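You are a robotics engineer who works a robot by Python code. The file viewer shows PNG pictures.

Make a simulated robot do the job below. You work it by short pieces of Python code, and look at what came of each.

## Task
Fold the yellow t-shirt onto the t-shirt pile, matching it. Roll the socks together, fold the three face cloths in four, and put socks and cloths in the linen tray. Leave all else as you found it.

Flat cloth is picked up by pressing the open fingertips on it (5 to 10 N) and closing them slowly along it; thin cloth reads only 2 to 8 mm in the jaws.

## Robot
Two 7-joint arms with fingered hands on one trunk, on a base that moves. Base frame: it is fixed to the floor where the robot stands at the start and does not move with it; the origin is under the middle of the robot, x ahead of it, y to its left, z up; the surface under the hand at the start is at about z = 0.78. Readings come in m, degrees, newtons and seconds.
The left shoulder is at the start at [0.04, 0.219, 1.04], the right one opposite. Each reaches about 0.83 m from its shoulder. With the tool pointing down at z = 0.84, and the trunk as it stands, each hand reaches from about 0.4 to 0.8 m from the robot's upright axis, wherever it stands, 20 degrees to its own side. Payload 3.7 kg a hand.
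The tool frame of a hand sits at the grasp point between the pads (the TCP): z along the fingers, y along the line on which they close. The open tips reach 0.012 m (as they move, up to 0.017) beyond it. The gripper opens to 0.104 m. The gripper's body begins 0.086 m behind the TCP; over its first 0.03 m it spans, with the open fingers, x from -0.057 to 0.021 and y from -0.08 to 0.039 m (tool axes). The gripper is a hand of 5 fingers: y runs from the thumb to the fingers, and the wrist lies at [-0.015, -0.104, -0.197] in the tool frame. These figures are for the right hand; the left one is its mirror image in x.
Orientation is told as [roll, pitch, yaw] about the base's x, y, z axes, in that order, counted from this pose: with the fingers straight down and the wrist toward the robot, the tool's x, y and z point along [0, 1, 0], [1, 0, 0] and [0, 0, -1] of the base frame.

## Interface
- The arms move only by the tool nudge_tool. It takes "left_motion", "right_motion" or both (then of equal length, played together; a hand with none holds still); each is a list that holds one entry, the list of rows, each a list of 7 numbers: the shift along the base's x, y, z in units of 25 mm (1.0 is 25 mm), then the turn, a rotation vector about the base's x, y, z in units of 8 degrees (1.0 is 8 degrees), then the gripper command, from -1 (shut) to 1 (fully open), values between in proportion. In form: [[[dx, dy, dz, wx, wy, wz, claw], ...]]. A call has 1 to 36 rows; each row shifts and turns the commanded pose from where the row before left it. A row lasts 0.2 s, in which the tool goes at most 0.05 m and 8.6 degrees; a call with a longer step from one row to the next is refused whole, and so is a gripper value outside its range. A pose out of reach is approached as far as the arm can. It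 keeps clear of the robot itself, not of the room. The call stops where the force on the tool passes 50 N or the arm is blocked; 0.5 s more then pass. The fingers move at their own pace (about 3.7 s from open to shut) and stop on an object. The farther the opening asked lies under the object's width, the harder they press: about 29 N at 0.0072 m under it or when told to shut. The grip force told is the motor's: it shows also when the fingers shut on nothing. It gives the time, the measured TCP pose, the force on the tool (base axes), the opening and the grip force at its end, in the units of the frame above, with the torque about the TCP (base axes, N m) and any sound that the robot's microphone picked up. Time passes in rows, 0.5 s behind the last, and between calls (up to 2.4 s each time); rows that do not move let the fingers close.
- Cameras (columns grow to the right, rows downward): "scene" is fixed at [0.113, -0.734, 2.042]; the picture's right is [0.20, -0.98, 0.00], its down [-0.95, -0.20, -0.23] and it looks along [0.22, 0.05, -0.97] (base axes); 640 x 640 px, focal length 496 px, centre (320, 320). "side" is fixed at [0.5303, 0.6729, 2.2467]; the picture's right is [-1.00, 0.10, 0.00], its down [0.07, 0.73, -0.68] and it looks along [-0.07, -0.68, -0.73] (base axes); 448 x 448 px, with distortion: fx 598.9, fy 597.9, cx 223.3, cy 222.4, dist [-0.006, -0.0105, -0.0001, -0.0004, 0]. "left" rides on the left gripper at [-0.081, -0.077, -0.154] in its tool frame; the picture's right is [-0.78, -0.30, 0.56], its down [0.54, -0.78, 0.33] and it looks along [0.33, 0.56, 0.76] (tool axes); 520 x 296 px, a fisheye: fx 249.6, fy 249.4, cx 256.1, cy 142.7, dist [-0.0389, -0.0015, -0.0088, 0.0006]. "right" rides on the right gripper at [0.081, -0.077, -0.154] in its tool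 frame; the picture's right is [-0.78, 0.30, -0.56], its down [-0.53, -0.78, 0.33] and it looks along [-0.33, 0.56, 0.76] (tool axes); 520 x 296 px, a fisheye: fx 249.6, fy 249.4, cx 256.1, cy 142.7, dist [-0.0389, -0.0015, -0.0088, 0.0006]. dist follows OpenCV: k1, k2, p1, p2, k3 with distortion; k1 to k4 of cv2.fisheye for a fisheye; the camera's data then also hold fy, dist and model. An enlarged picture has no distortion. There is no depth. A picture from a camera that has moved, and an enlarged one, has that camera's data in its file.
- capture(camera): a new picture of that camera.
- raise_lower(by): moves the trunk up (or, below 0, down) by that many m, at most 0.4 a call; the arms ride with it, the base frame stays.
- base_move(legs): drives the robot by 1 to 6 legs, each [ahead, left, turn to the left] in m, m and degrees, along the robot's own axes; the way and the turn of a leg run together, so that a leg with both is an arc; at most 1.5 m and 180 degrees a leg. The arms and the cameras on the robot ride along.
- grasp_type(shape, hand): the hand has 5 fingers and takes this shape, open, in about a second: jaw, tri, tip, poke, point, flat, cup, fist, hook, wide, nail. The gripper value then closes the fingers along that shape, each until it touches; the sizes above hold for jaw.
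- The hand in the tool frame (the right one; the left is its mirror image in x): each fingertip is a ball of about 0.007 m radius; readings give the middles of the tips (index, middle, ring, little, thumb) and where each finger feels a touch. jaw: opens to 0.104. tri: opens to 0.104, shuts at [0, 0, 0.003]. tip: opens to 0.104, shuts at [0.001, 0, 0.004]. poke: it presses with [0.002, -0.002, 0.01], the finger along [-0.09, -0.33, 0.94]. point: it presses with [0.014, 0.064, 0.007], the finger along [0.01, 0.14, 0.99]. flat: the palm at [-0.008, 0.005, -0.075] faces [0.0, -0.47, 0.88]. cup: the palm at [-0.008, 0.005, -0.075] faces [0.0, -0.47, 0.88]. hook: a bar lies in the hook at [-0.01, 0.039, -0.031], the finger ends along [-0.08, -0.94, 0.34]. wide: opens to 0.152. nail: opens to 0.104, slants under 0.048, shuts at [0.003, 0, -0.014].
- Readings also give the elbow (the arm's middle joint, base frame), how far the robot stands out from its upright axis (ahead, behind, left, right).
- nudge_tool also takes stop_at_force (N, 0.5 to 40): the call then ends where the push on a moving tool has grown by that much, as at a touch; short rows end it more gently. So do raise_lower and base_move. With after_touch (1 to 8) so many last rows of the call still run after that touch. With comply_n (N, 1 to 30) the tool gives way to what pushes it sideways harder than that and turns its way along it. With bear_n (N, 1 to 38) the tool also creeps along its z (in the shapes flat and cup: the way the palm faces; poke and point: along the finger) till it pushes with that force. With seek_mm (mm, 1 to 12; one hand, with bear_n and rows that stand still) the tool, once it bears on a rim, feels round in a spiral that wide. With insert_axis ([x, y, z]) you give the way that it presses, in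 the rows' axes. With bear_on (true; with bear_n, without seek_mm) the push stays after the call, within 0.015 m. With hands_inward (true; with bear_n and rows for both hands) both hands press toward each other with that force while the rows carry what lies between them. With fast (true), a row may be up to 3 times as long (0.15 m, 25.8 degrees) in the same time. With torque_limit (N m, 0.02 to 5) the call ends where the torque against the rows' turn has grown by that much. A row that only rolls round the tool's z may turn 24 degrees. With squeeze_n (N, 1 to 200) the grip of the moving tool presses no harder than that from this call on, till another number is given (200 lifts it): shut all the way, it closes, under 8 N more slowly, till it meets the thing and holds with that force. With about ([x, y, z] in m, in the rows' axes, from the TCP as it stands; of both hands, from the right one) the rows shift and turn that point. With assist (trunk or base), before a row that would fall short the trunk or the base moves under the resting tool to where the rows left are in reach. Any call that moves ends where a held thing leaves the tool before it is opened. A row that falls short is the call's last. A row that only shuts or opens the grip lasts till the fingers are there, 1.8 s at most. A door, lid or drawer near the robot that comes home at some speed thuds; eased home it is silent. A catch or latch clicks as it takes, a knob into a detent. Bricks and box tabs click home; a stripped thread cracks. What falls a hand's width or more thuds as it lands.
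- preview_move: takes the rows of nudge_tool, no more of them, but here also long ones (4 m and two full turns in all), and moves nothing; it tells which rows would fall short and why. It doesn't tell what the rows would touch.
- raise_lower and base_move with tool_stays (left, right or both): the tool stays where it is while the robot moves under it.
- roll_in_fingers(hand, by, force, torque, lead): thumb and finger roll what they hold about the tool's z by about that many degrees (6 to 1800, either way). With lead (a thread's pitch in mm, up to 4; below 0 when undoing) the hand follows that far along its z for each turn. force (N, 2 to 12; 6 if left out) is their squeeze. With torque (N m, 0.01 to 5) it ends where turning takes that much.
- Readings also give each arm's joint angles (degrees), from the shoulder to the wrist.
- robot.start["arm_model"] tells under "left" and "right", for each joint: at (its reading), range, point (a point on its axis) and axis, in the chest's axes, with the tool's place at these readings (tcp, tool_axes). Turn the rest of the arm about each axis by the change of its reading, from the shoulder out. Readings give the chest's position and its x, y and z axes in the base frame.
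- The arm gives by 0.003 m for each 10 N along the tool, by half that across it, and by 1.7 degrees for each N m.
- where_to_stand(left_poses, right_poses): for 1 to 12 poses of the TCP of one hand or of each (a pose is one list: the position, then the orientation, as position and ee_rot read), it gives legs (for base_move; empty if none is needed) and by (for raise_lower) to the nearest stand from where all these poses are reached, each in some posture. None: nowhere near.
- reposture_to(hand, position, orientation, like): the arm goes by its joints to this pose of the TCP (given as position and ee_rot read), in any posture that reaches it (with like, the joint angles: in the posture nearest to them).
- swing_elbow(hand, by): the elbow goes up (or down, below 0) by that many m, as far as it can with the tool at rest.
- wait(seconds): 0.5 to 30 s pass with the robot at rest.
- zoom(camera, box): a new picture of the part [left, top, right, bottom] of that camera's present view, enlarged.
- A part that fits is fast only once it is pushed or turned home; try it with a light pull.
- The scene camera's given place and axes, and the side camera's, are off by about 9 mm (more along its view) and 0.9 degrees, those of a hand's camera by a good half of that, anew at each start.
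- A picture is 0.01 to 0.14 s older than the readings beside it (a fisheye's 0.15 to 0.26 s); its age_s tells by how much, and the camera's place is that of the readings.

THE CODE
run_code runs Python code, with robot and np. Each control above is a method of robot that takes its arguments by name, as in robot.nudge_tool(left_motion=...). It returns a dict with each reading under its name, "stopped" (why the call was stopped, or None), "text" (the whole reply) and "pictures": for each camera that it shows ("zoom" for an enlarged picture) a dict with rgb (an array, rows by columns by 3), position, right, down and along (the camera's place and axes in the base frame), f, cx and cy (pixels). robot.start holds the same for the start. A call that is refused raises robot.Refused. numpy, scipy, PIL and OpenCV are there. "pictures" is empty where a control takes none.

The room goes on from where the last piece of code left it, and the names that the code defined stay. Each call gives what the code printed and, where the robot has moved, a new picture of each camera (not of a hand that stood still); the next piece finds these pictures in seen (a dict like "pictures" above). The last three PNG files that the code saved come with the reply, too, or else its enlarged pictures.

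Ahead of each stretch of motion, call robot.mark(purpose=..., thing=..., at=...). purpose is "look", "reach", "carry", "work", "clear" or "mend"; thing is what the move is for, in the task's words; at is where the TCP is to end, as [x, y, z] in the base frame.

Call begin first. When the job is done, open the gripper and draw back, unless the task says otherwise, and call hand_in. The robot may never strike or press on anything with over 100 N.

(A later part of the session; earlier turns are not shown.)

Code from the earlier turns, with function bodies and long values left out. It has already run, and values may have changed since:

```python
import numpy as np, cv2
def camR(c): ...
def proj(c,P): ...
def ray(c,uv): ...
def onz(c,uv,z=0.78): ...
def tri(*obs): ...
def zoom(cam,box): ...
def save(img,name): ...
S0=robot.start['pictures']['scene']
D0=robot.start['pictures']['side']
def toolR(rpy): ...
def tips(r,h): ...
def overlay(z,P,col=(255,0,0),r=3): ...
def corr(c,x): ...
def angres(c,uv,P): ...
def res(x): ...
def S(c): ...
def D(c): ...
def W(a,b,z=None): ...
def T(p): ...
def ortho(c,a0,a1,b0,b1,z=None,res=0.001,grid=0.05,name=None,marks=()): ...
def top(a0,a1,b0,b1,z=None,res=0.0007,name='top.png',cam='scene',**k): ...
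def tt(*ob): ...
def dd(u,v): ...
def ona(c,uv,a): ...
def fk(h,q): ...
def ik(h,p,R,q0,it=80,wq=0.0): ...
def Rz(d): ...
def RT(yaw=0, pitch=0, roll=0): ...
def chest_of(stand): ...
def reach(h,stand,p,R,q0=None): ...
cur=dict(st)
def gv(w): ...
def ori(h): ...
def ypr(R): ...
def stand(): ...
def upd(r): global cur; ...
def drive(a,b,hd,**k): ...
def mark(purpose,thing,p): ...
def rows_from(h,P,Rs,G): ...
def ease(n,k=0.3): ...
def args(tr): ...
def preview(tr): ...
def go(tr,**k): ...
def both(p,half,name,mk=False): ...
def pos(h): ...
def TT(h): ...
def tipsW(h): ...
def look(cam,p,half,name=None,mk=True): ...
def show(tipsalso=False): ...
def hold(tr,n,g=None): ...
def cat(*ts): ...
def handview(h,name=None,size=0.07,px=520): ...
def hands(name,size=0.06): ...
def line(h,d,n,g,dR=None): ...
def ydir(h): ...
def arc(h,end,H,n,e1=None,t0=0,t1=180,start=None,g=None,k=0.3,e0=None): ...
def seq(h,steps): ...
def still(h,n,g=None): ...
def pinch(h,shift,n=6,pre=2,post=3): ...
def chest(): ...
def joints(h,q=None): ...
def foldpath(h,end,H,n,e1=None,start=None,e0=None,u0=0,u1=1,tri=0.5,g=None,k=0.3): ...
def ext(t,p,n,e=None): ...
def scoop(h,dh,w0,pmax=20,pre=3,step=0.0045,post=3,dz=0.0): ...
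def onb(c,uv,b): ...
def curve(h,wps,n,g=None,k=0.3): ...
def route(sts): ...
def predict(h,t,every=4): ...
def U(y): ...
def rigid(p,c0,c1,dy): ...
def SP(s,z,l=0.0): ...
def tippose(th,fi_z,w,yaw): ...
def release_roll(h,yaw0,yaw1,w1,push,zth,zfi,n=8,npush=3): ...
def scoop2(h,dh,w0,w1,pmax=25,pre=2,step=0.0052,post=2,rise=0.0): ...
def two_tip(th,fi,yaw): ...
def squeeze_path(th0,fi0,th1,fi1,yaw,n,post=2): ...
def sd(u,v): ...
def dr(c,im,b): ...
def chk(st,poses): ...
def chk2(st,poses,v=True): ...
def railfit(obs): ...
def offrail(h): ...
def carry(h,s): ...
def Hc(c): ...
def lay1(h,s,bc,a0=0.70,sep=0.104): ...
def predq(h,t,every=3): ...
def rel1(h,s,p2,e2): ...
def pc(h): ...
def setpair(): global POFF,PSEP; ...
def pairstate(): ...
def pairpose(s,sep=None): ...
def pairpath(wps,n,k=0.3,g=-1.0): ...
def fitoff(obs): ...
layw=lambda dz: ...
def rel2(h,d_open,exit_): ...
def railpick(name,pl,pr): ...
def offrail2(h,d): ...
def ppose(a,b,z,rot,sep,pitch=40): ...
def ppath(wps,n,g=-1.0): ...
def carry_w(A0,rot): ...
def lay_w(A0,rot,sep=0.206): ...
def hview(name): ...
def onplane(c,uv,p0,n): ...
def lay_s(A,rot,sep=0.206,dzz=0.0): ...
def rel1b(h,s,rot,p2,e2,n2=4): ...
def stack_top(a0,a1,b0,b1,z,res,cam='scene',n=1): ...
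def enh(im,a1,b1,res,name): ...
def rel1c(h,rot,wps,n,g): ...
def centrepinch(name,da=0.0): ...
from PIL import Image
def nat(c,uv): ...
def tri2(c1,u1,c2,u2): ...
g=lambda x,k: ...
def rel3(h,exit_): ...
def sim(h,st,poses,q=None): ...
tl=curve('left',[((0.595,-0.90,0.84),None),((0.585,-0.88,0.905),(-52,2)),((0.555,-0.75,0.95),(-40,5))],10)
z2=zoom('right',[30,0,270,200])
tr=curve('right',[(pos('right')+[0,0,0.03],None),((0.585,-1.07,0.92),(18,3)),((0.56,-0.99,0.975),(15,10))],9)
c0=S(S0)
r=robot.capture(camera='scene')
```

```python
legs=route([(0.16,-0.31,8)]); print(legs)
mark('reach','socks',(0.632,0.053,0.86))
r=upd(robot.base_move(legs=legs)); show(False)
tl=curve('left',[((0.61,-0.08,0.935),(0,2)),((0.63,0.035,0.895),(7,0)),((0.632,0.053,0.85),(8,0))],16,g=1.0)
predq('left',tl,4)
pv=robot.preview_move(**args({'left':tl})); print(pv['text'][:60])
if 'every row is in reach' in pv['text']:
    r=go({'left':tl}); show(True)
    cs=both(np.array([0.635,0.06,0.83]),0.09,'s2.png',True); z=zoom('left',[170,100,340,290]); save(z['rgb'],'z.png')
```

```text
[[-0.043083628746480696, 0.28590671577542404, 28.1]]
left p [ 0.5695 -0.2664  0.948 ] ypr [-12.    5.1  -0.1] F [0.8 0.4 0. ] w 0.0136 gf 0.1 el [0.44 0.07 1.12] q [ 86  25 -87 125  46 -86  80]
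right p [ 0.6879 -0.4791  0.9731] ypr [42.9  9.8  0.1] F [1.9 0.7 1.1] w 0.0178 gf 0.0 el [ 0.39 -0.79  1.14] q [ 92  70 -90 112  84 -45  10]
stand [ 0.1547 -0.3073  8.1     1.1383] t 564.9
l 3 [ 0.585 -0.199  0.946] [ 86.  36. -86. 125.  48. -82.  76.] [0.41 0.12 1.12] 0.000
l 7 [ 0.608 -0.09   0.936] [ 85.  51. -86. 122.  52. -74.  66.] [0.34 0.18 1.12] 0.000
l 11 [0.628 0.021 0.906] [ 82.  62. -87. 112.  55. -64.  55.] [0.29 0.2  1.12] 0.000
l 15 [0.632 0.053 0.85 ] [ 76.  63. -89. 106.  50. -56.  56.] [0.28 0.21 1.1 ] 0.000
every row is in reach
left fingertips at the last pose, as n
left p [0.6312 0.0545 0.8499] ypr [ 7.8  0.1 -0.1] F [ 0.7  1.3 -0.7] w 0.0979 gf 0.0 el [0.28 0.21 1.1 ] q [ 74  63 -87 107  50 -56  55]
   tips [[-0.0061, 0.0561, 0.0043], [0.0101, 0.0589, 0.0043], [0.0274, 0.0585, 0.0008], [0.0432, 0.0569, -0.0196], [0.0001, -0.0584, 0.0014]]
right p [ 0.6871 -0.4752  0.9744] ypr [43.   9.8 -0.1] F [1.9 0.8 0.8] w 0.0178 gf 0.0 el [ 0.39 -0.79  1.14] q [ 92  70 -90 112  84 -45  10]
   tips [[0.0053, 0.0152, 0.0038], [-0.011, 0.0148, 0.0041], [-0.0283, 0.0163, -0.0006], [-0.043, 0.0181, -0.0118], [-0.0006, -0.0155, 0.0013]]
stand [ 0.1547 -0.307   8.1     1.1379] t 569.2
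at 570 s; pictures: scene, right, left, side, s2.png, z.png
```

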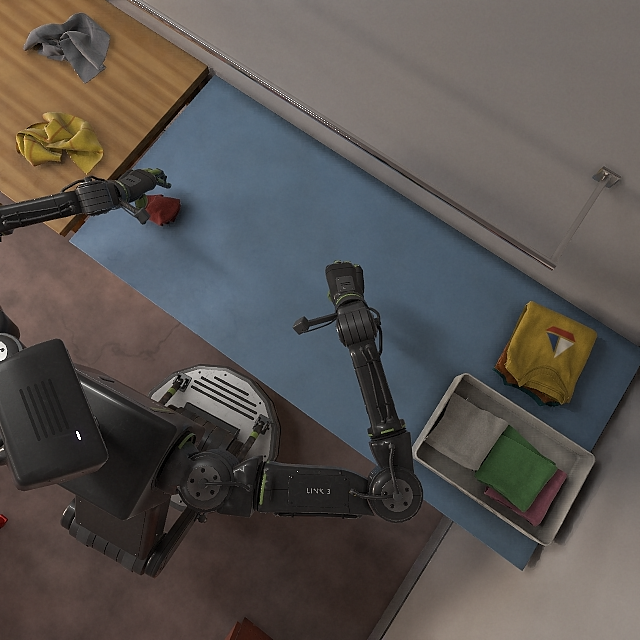

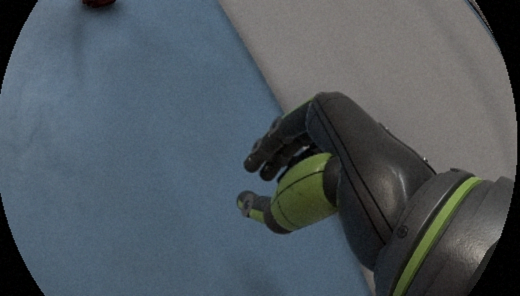

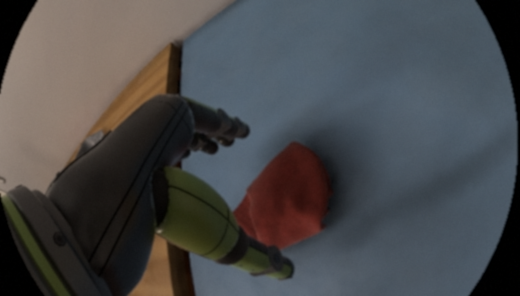

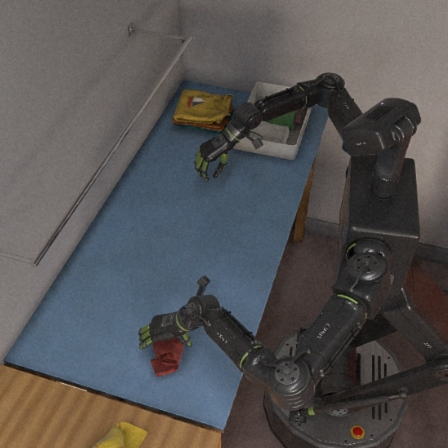

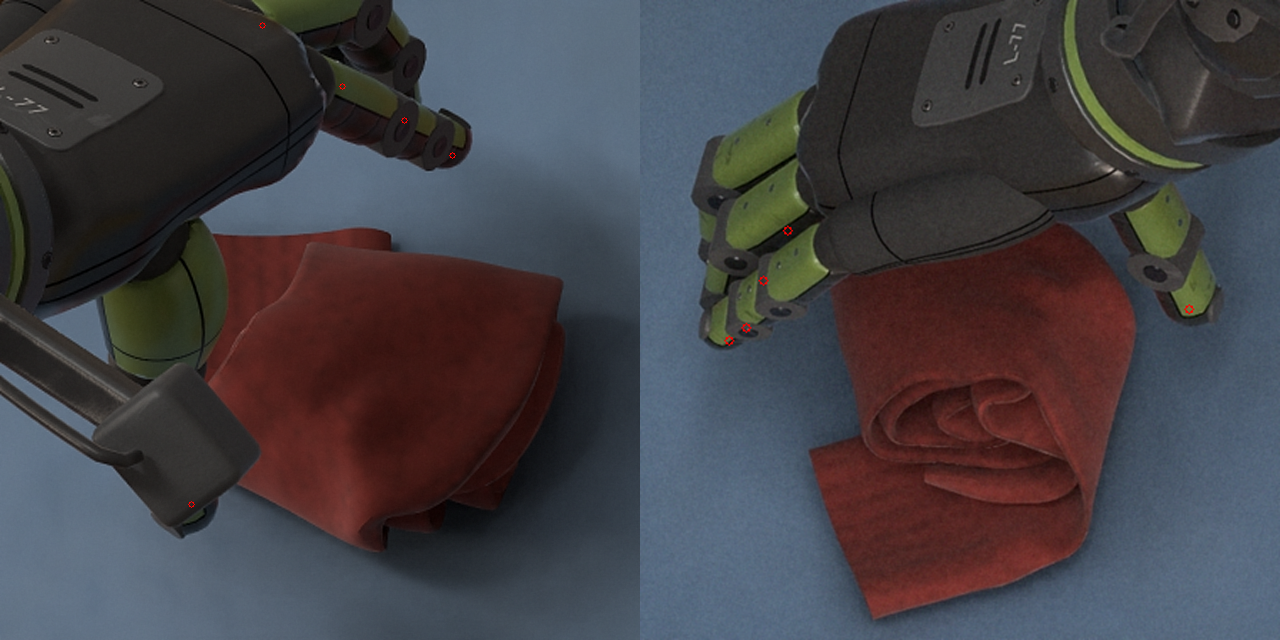

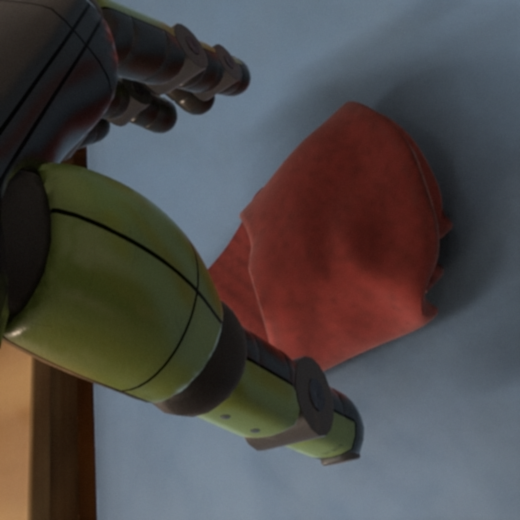

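```python
mark('reach','socks',(0.630,0.051,0.797))
tl=curve('left',[((0.630,0.051,0.797),(9,0))],6)
tl=hold(tl,8,gv(0.032))
r=go({'left':tl},squeeze_n=6); show(True)
cs=both(np.array([0.635,0.06,0.81]),0.09,'s2.png',False); z=zoom('left',[170,100,340,290]); save(z['rgb'],'z.png')
```

```text
left p [0.6303 0.0507 0.797 ] ypr [ 9.2 -0.1 -0.1] F [ 1.2  0.7 -0.2] w 0.0251 gf 0.7 el [0.28 0.2  1.08] q [ 69  60 -90 103  42 -52  61]
   tips [[-0.0064, 0.0202, 0.004], [0.0114, 0.0212, 0.0032], [0.026, 0.0153, 0.0007], [0.0421, 0.0176, -0.0122], [0.0, -0.0202, 0.0026]]
right p [ 0.6874 -0.4756  0.9742] ypr [43.   9.8 -0.1] F [1.6 0.5 0.9] w 0.0178 gf 0.1 el [ 0.39 -0.79  1.14] q [ 92  70 -90 112  84 -45  10]
   tips [[0.0053, 0.0152, 0.0038], [-0.011, 0.0148, 0.0041], [-0.0283, 0.0163, -0.0006], [-0.043, 0.0181, -0.0118], [-0.0006, -0.0155, 0.0013]]
stand [ 0.1547 -0.307   8.1     1.1382] t 574.2
at 574 s; pictures: scene, left, side, s2.png, z.png
```

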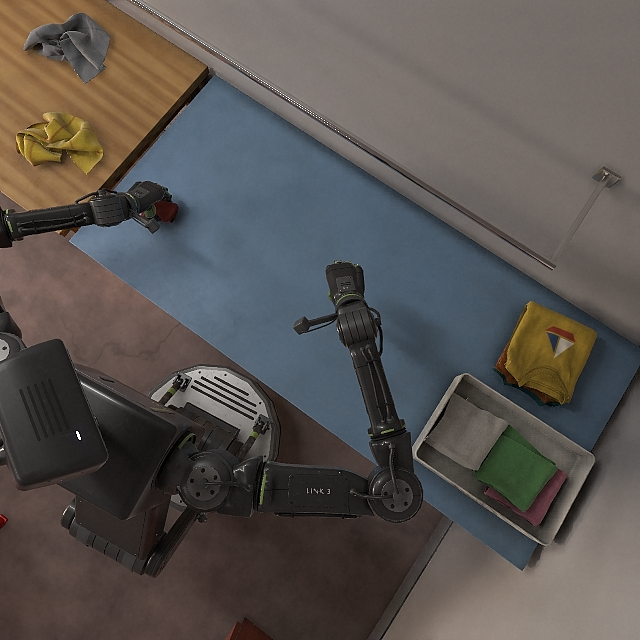

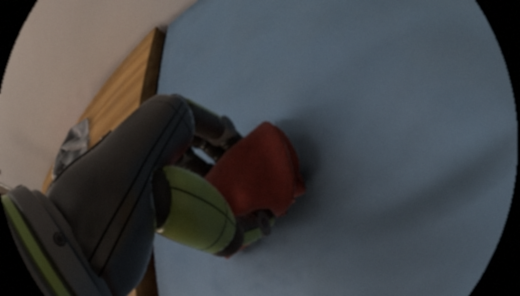

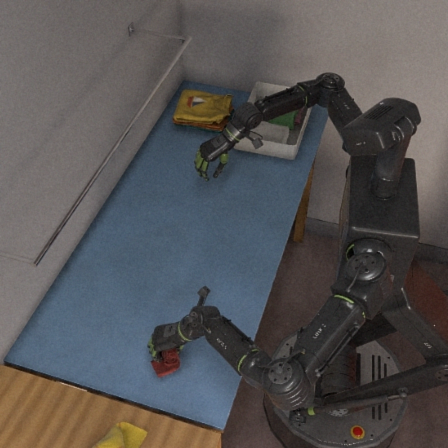

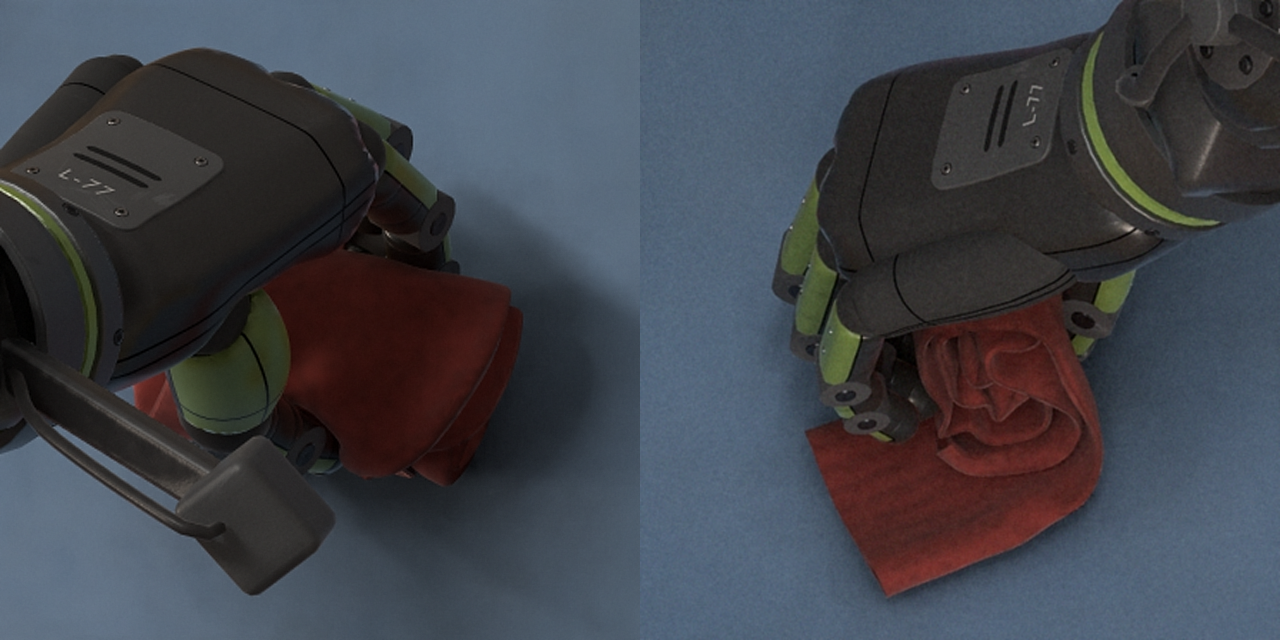

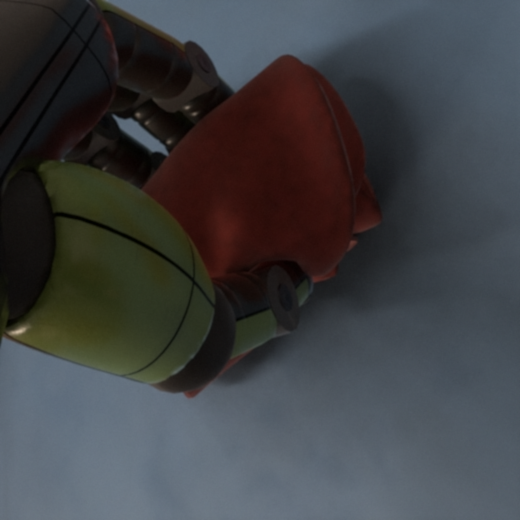

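```python
mark('carry','socks',(0.62,-0.04,0.96))
tl=cat(still('left',3,gv(0.018)),curve('left',[((0.630,0.051,0.83),None),((0.628,0.04,0.90),(7,0)),((0.62,-0.04,0.96),(-3,0))],14,g=gv(0.018)))
r=go({'left':tl},squeeze_n=6); show(True)
cs=both(pos('left')+[0,0,-0.02],0.09,'s2.png',False); z=zoom('left',[170,100,350,290]); save(z['rgb'],'z.png')
```

```text
left p [ 0.6199 -0.0387  0.9594] ypr [-3.1 -0.   0. ] F [ 0.7  0.5 -0.8] w 0.0123 gf 0.4 el [0.31 0.19 1.13] q [ 88  57 -83 116  62 -70  51]
   tips [[-0.0059, 0.0147, 0.004], [0.0113, 0.0154, 0.0031], [0.0265, 0.0089, 0.0004], [0.0422, 0.0103, -0.0128], [0.0001, -0.0152, 0.0028]]
right p [ 0.6874 -0.476   0.974 ] ypr [43.   9.8 -0.1] F [1.7 0.8 0.9] w 0.0178 gf 0.0 el [ 0.39 -0.79  1.14] q [ 92  70 -90 112  84 -45  10]
   tips [[0.0053, 0.0152, 0.0038], [-0.011, 0.0148, 0.0041], [-0.0283, 0.0163, -0.0006], [-0.043, 0.0181, -0.0118], [-0.0006, -0.0155, 0.0013]]
stand [ 0.1547 -0.307   8.1     1.1387] t 578.6
at 579 s; pictures: scene, left, side, s2.png, z.png
```

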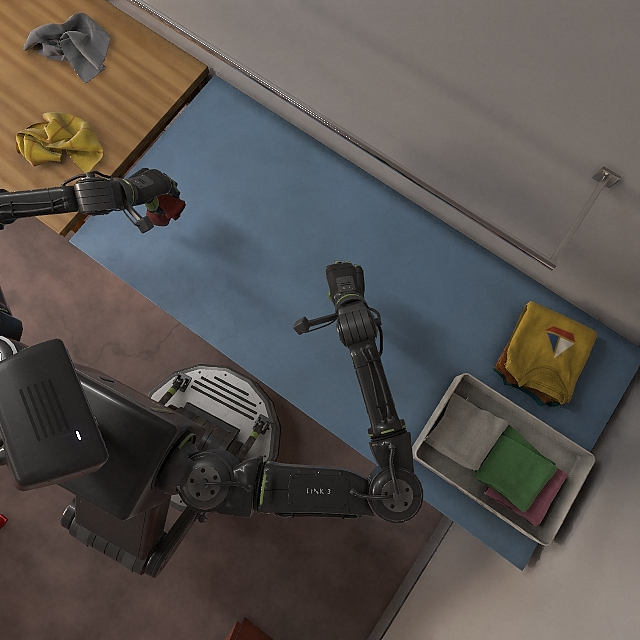

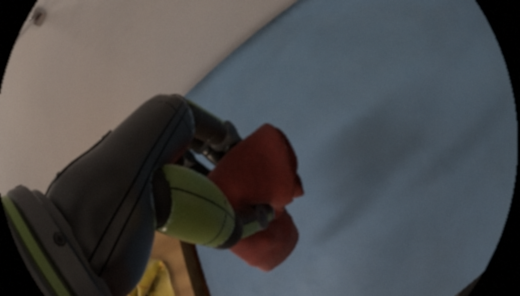

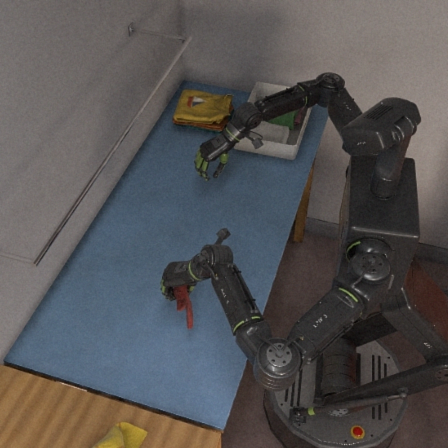

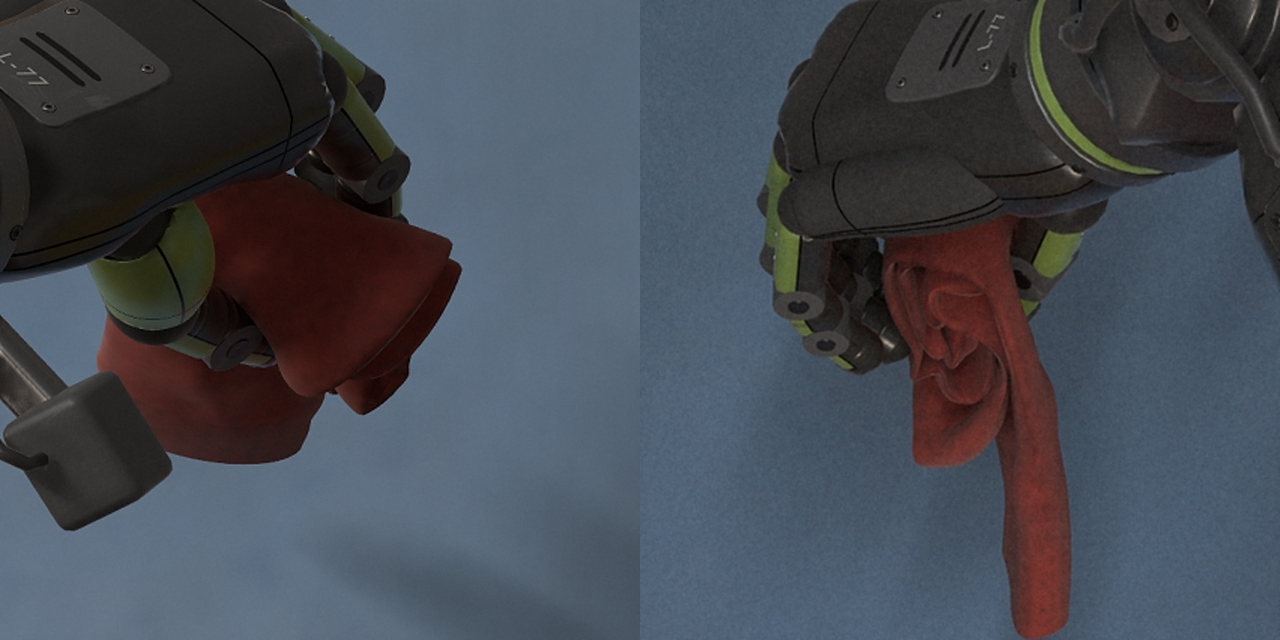

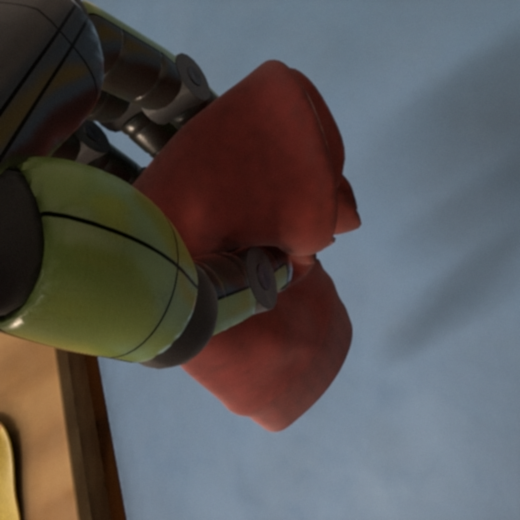

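```python
cs=both(pos('left')+[0,0.01,-0.05],0.10,'s2.png',False); zl=Hc(zoom('left',[170,100,350,290]))
Rl,pl=ori('left'),pos('left')
for b in(0.0,0.01): print(onb(D(D0),(190,326),b))
mark('carry','socks',(0.707,-0.664,0.96))
r=go({'left':still('left',3,-1.0)},squeeze_n=3); show(True)
legs=route([(0.18,-0.56,-33)]); print(legs)
r=upd(robot.base_move(legs=legs)); show(True)
cl=both(pos('left')+[0,0,-0.02],0.10,'l.png',True); top(0.46,0.76,-1.22,-0.80,z=0.80,res=0.0005,name='tray.png')
```

```text
[ 0.5862 -0.      0.8677]
[0.5817 0.01   0.8844]
left p [ 0.6199 -0.0388  0.9593] ypr [-3.1 -0.   0. ] F [ 0.7  0.9 -0.6] w 0.0134 gf 3.2 el [0.31 0.19 1.13] q [ 87  57 -83 116  62 -70  51]
   tips [[-0.0055, 0.014, 0.0029], [0.0111, 0.0145, 0.0047], [0.0265, 0.0089, 0.0004], [0.0422, 0.0103, -0.0128], [0.0004, -0.0131, 0.0034]]
right p [ 0.6873 -0.4759  0.974 ] ypr [43.   9.8 -0.1] F [1.5 0.5 0.9] w 0.0178 gf 0.0 el [ 0.39 -0.79  1.14] q [ 92  70 -90 112  84 -45  10]
   tips [[0.0053, 0.0152, 0.0038], [-0.011, 0.0148, 0.0041], [-0.0283, 0.0163, -0.0006], [-0.043, 0.0181, -0.0118], [-0.0006, -0.0155, 0.0013]]
stand [ 0.1547 -0.307   8.1     1.1387] t 579.5
[[0.07864335768376231, -0.24790226081331512, -41.099999999999994]]
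left p [ 0.7055 -0.6603  0.9595] ypr [-44.  -0.   0.] F [ 1.   0.2 -0.7] w 0.0128 gf 2.6 el [ 0.62 -0.28  1.13] q [ 88  57 -83 116  63 -70  51]
   tips [[-0.0055, 0.014, 0.0029], [0.0111, 0.0145, 0.0047], [0.0265, 0.0089, 0.0004], [0.0422, 0.0103, -0.0128], [0.0002, -0.0137, 0.0028]]
right p [ 0.4702 -1.0343  0.9741] ypr [ 2.1  9.8 -0. ] F [ 1.4 -0.6  1.1] w 0.0178 gf 0.1 el [ 0.04 -1.08  1.14] q [ 92  70 -90 112  84 -45  10]
   tips [[0.0053, 0.0152, 0.0038], [-0.011, 0.0148, 0.0041], [-0.0283, 0.0163, -0.0006], [-0.043, 0.0181, -0.0118], [-0.0006, -0.0155, 0.0013]]
stand [  0.1756  -0.5607 -32.6      1.1388] t 582.5
at 583 s; pictures: scene, right, left, side, s2.png, l.png, tray.png
```

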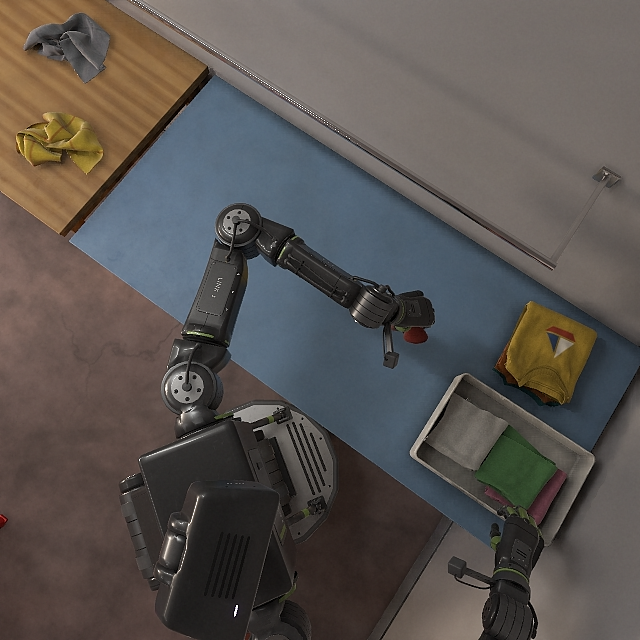

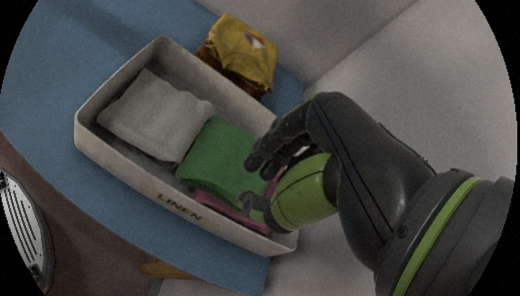

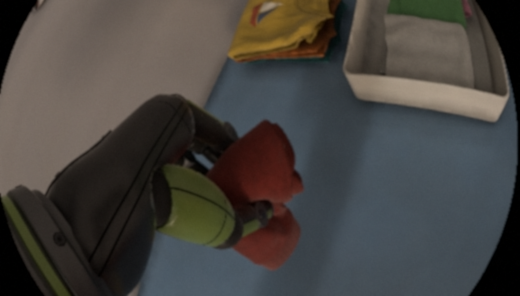

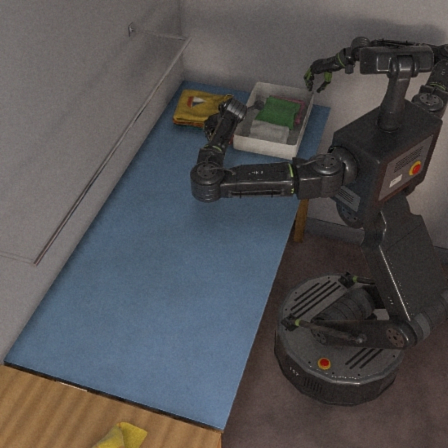

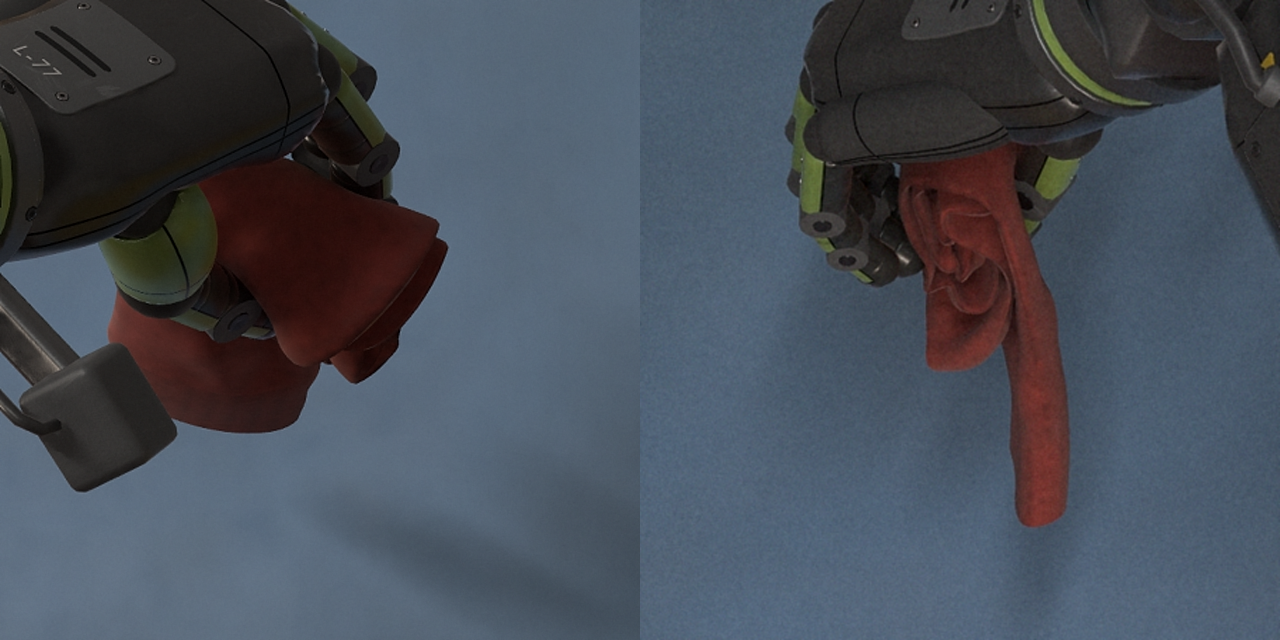

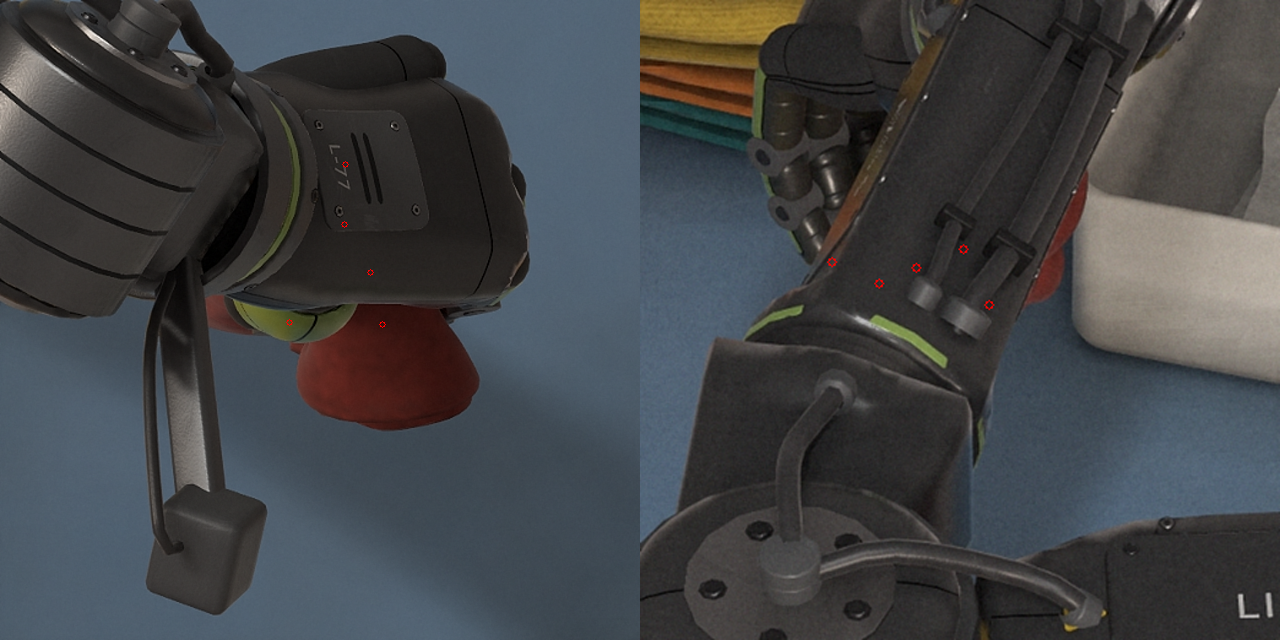

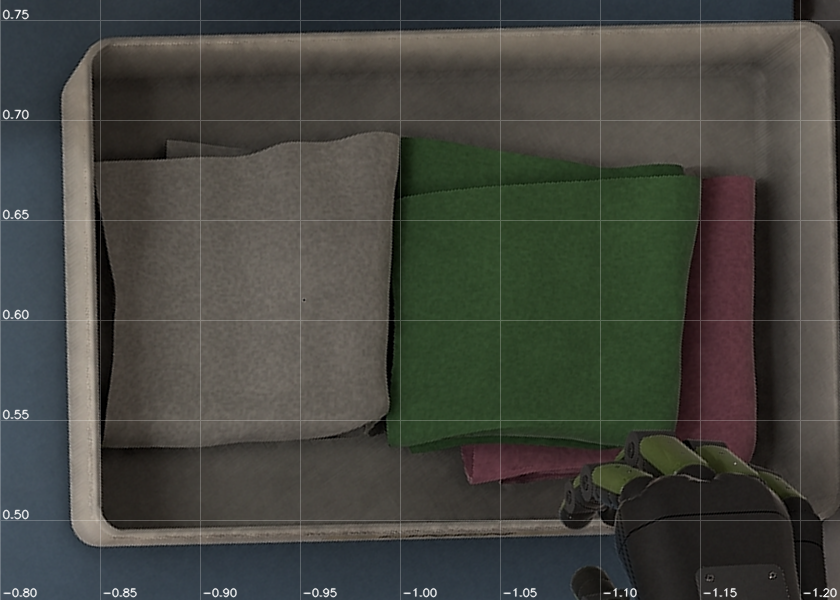

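```python
yw=-75; yv=U(yw); PF=np.array([0.598,-0.905,0.812])
wp=lambda s,h,p:(PF+(0.093-s)*yv+[0,0,h],(yw,p))
t1=curve('left',[((0.66,-0.80,0.972),(-58,5)),((0.635,-0.93,0.965),(-70,12)),(wp(-0.018,0.112,15))],14,g=-1.0)
w2=[wp(-0.018,0.112,15),wp(-0.012,0.094,15),wp(0.008,0.082,15),wp(0.032,0.072,15),wp(0.058,0.055,12),wp(0.08,0.033,6),wp(0.093,0.011,0)]
tl=curve('left',[((0.66,-0.80,0.972),(-58,5)),((0.635,-0.94,0.962),(-70,12))]+w2,36,g=-1.0)
predq('left',tl,3)
pv=robot.preview_move(**args({'left':tl})); print(pv['text'][:200])
```

```text
l 2 [ 0.699 -0.675  0.962] [ 88.  54. -83. 115.  62. -70.  52.] [ 0.63 -0.3   1.13] 0.000
l 5 [ 0.687 -0.709  0.967] [ 88.  49. -83. 113.  61. -70.  52.] [ 0.64 -0.32  1.13] 0.000
l 8 [ 0.672 -0.755  0.971] [ 88.  42. -83. 110.  60. -68.  51.] [ 0.65 -0.36  1.13] 0.000
l 11 [ 0.658 -0.808  0.972] [ 88.  34. -84. 104.  59. -65.  49.] [ 0.65 -0.41  1.13] 0.000
l 14 [ 0.647 -0.863  0.97 ] [ 87.  27. -84.  96.  57. -61.  45.] [ 0.64 -0.45  1.13] 0.000
l 17 [ 0.638 -0.917  0.965] [ 86.  19. -84.  87.  57. -55.  41.] [ 0.63 -0.49  1.12] 0.000
l 20 [ 0.631 -0.976  0.953] [ 84.  10. -85.  74.  58. -48.  33.] [ 0.61 -0.54  1.11] 0.000
l 23 [ 0.626 -1.011  0.916] [ 81.   3. -86.  63.  58. -40.  28.] [ 0.59 -0.57  1.09] 0.000
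l 26 [ 0.614 -0.965  0.884] [ 77.  12. -87.  78.  48. -41.  37.] [ 0.61 -0.52  1.07] 0.000
l 29 [ 0.604 -0.928  0.857] [ 76.  16. -89.  84.  50. -45.  38.] [ 0.62 -0.5   1.06] 0.000
l 32 [ 0.599 -0.911  0.834] [ 76.  15. -91.  82.  55. -49.  35.] [ 0.62 -0.51  1.06] 0.000
l 35 [ 0.598 -0.905  0.823] [ 76.  14. -92.  80.  58. -50.  33.] [ 0.62 -0.51  1.06] 0.000
every row is in reach
left fingertips at the last pose, as now bent (base frame): [[0.179, -1.081, 0.819], [0.196, -1.083, 0.819], [0.212, -1.081, 0.823], [0.227, -1.084, 0.835], [0.189, -1.055, 0.82]
at 583 s; pictures: scene, side
```

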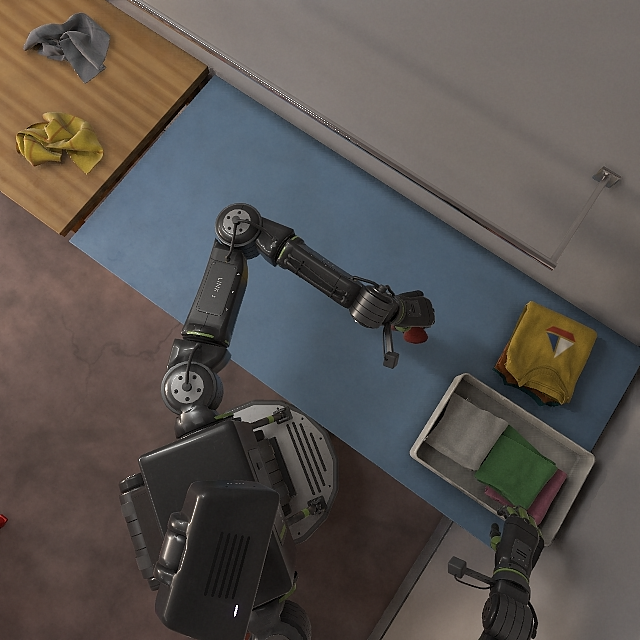

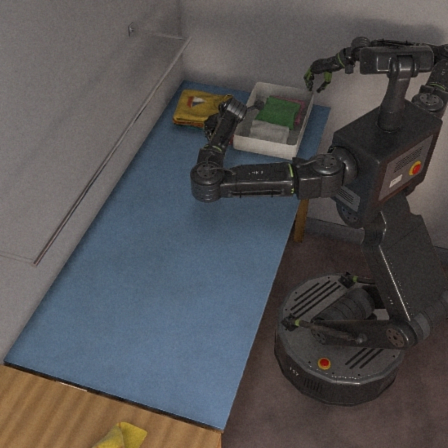

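```python
t1=curve('left',[((0.66,-0.80,0.972),(-58,5)),((0.635,-0.94,0.962),(-70,12)),wp(-0.018,0.115,15)],16,g=-1.0)
mark('carry','socks',wp(0.093,0.011,0)[0])
r=go({'left':t1}); show(False)
cs=both(pos('left')+[0,0.03,-0.05],0.11,'s2.png',True); L_,R_=hview('hv.png')
z=zoom('right',[90,10,270,190]); save(cv2.resize(g(z['rgb'],1.6),(800,800),interpolation=cv2.INTER_CUBIC),'z.png')
```

```text
left p [ 0.6268 -1.0131  0.9267] ypr [-74.9  15.    0. ] F [ 0.6 -0.2 -0.2] w 0.0125 gf 3.0 el [ 0.59 -0.57  1.09] q [ 81   4 -85  64  59 -42  28]
right p [ 0.4699 -1.0349  0.9739] ypr [2.2 9.8 0. ] F [ 1.8 -0.5  0.6] w 0.0178 gf 0.0 el [ 0.04 -1.08  1.14] q [ 92  70 -90 112  84 -45  10]
stand [  0.1756  -0.5607 -32.6      1.1389] t 586.5
at 587 s; pictures: scene, left, side, s2.png, hv.png, z.png
```

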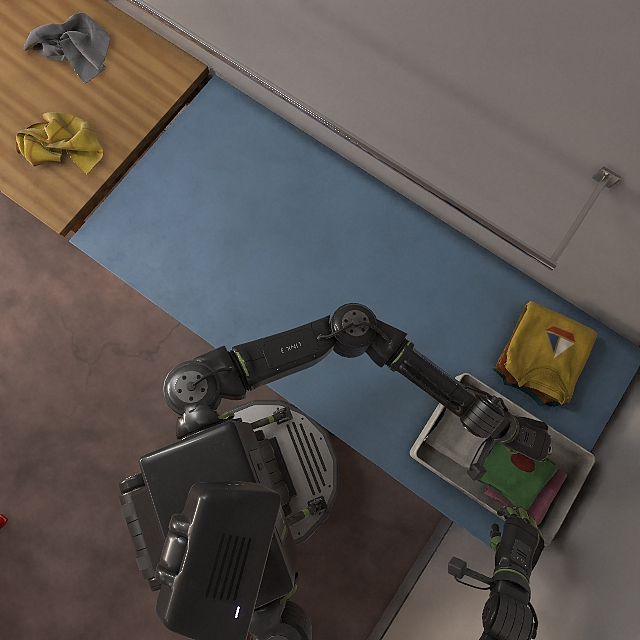

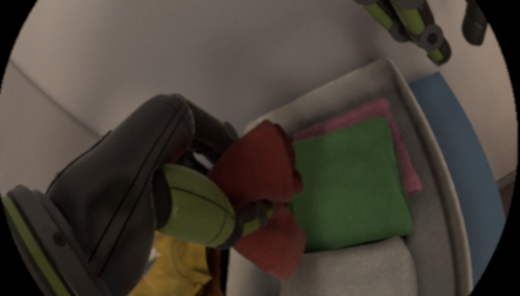

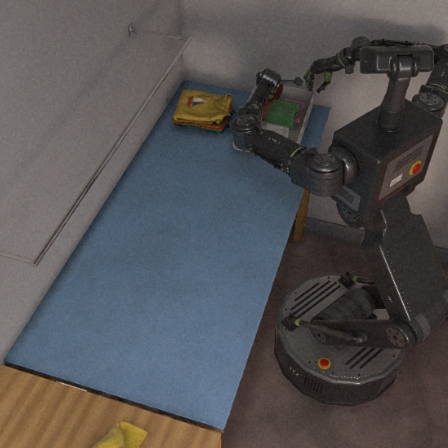

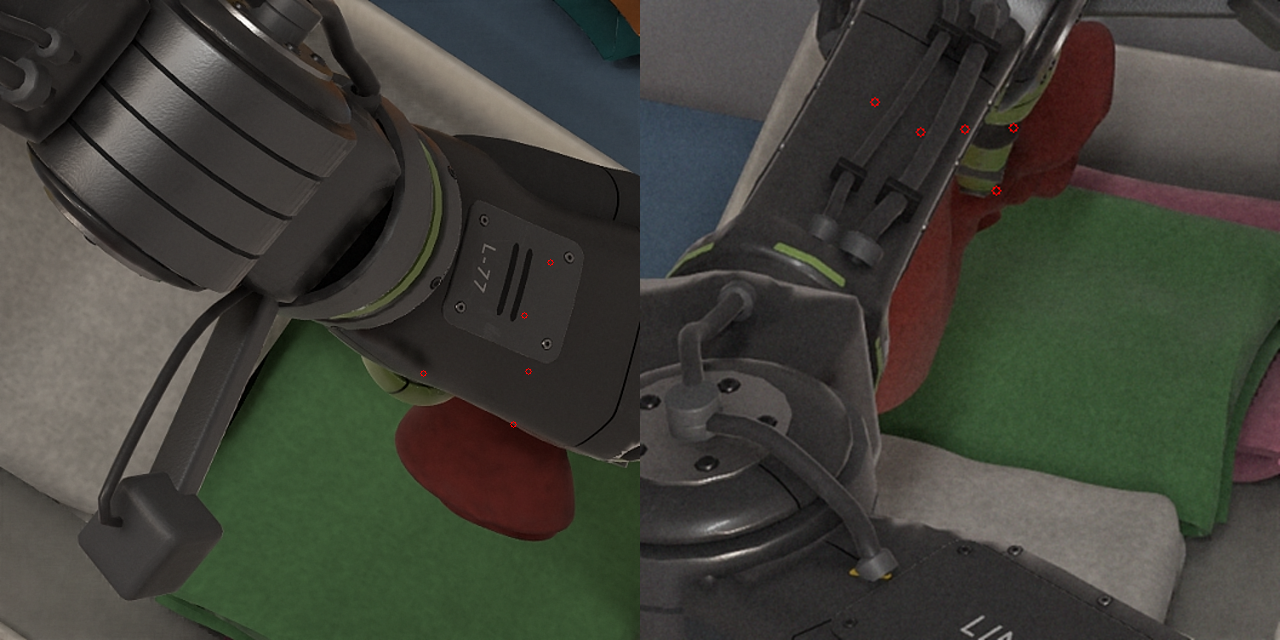

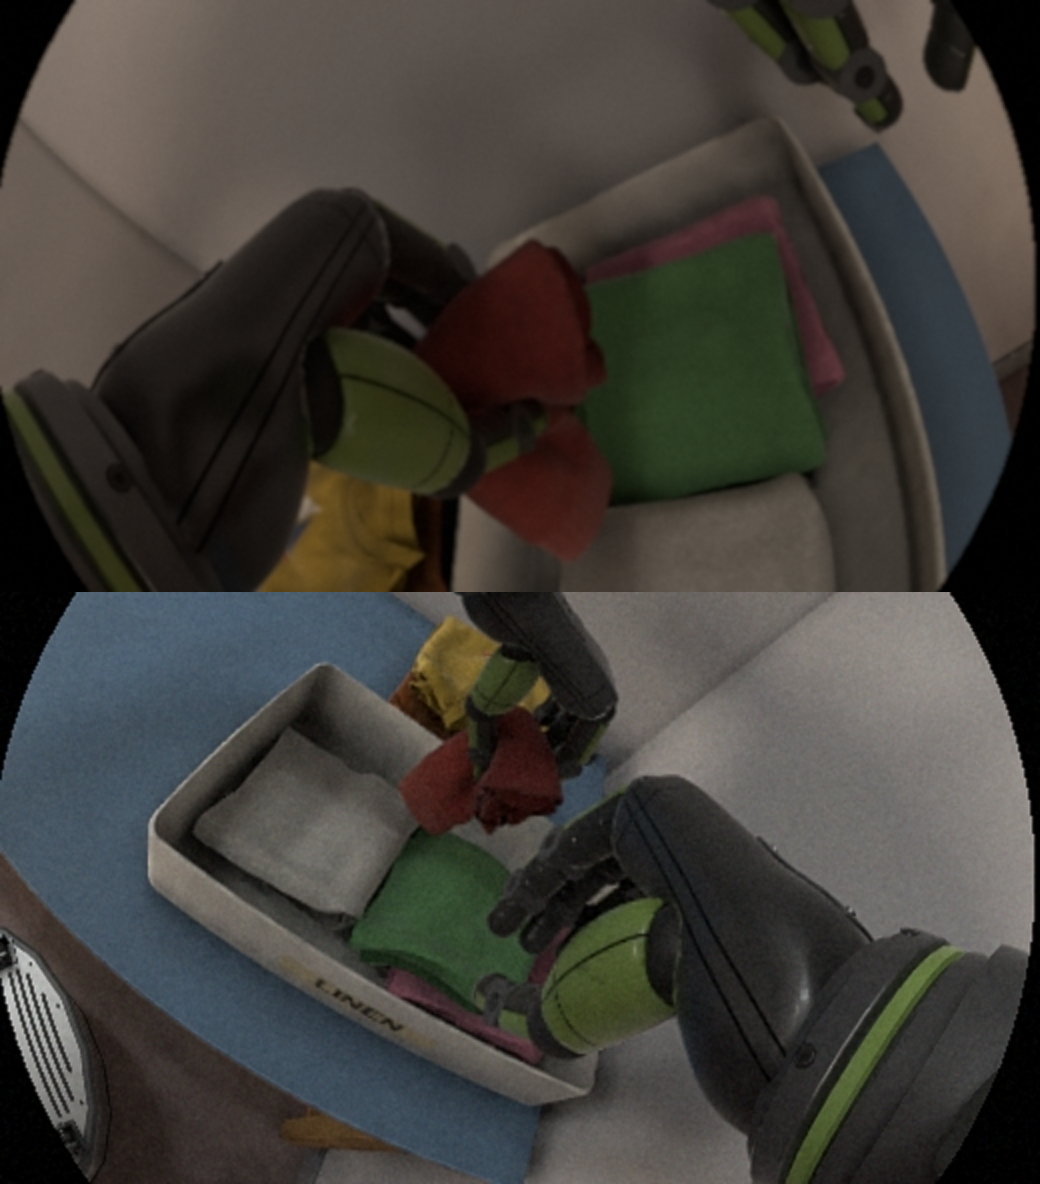

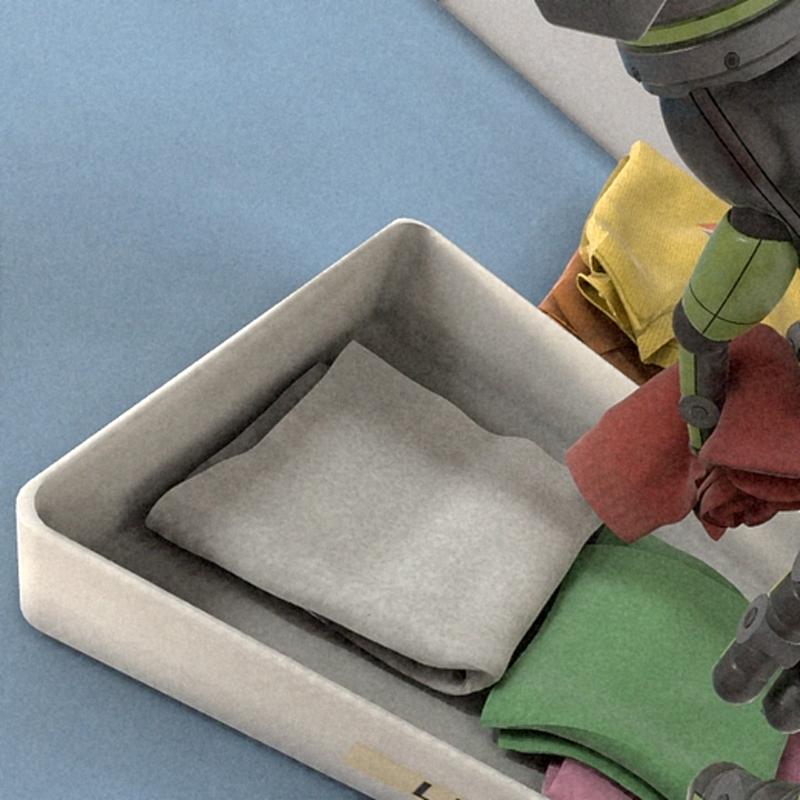

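```python
for nm,ul,ur in[('far corner',(570,558),(402,788)),('near corner',(610,480),(433,833))]:
    p,e=tri((L_,(ul[0]/2,ul[1]/2)),(R_,(ur[0]/2,(ur[1]-592)/2))); print(nm,T(p),e)
p,e=tri((L_,(800/2,476/2)),(R_,(352/2,(918-592)/2))); print('white nose near',T(p),e)
```

```text
far corner [ 0.6547 -0.9619  0.8419] [0.0073, 0.0073]
near corner [ 0.6344 -1.0016  0.8402] [0.0077, 0.0077]
white nose near [ 0.5407 -0.9833  0.8265] [0.0059, 0.0059]
at 587 s; pictures: none, as the robot has not moved
```

```python
PF=np.array([0.592,-0.903,0.812])
tl=curve('left',[wp(-0.012,0.097,15),wp(0.008,0.085,15),wp(0.032,0.073,15),wp(0.058,0.055,12),wp(0.08,0.033,6),wp(0.093,0.012,0)],16,g=-1.0)
pv=robot.preview_move(**args({'left':tl})); print(pv['text'][:40])
if 'every row is in reach' in pv['text']:
    r=go({'left':tl}); show(False)
    cs=both(pos('left')+[0,-0.02,0],0.10,'s2.png',False); L_,R_=hview('hv.png')
    z=zoom('right',[90,10,240,160]); save(cv2.resize(g(z['rgb'],1.8),(800,800),interpolation=cv2.INTER_CUBIC),'z.png')
```

```text
every row is in reach
left fingertips at
left p [ 0.5916 -0.9026  0.8238] ypr [-74.9   0.2   0.1] F [ 0.4 -0.2  0.5] w 0.0125 gf 2.6 el [ 0.62 -0.51  1.06] q [ 75  15 -91  83  56 -51  35]
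right p [ 0.47  -1.035  0.974] ypr [ 2.1  9.8 -0. ] F [ 1.8 -0.5  0.9] w 0.0178 gf 0.1 el [ 0.04 -1.08  1.14] q [ 92  70 -90 112  84 -45  10]
stand [  0.1756  -0.5607 -32.6      1.1392] t 590.3
at 590 s; pictures: scene, left, side, s2.png, hv.png, z.png
```

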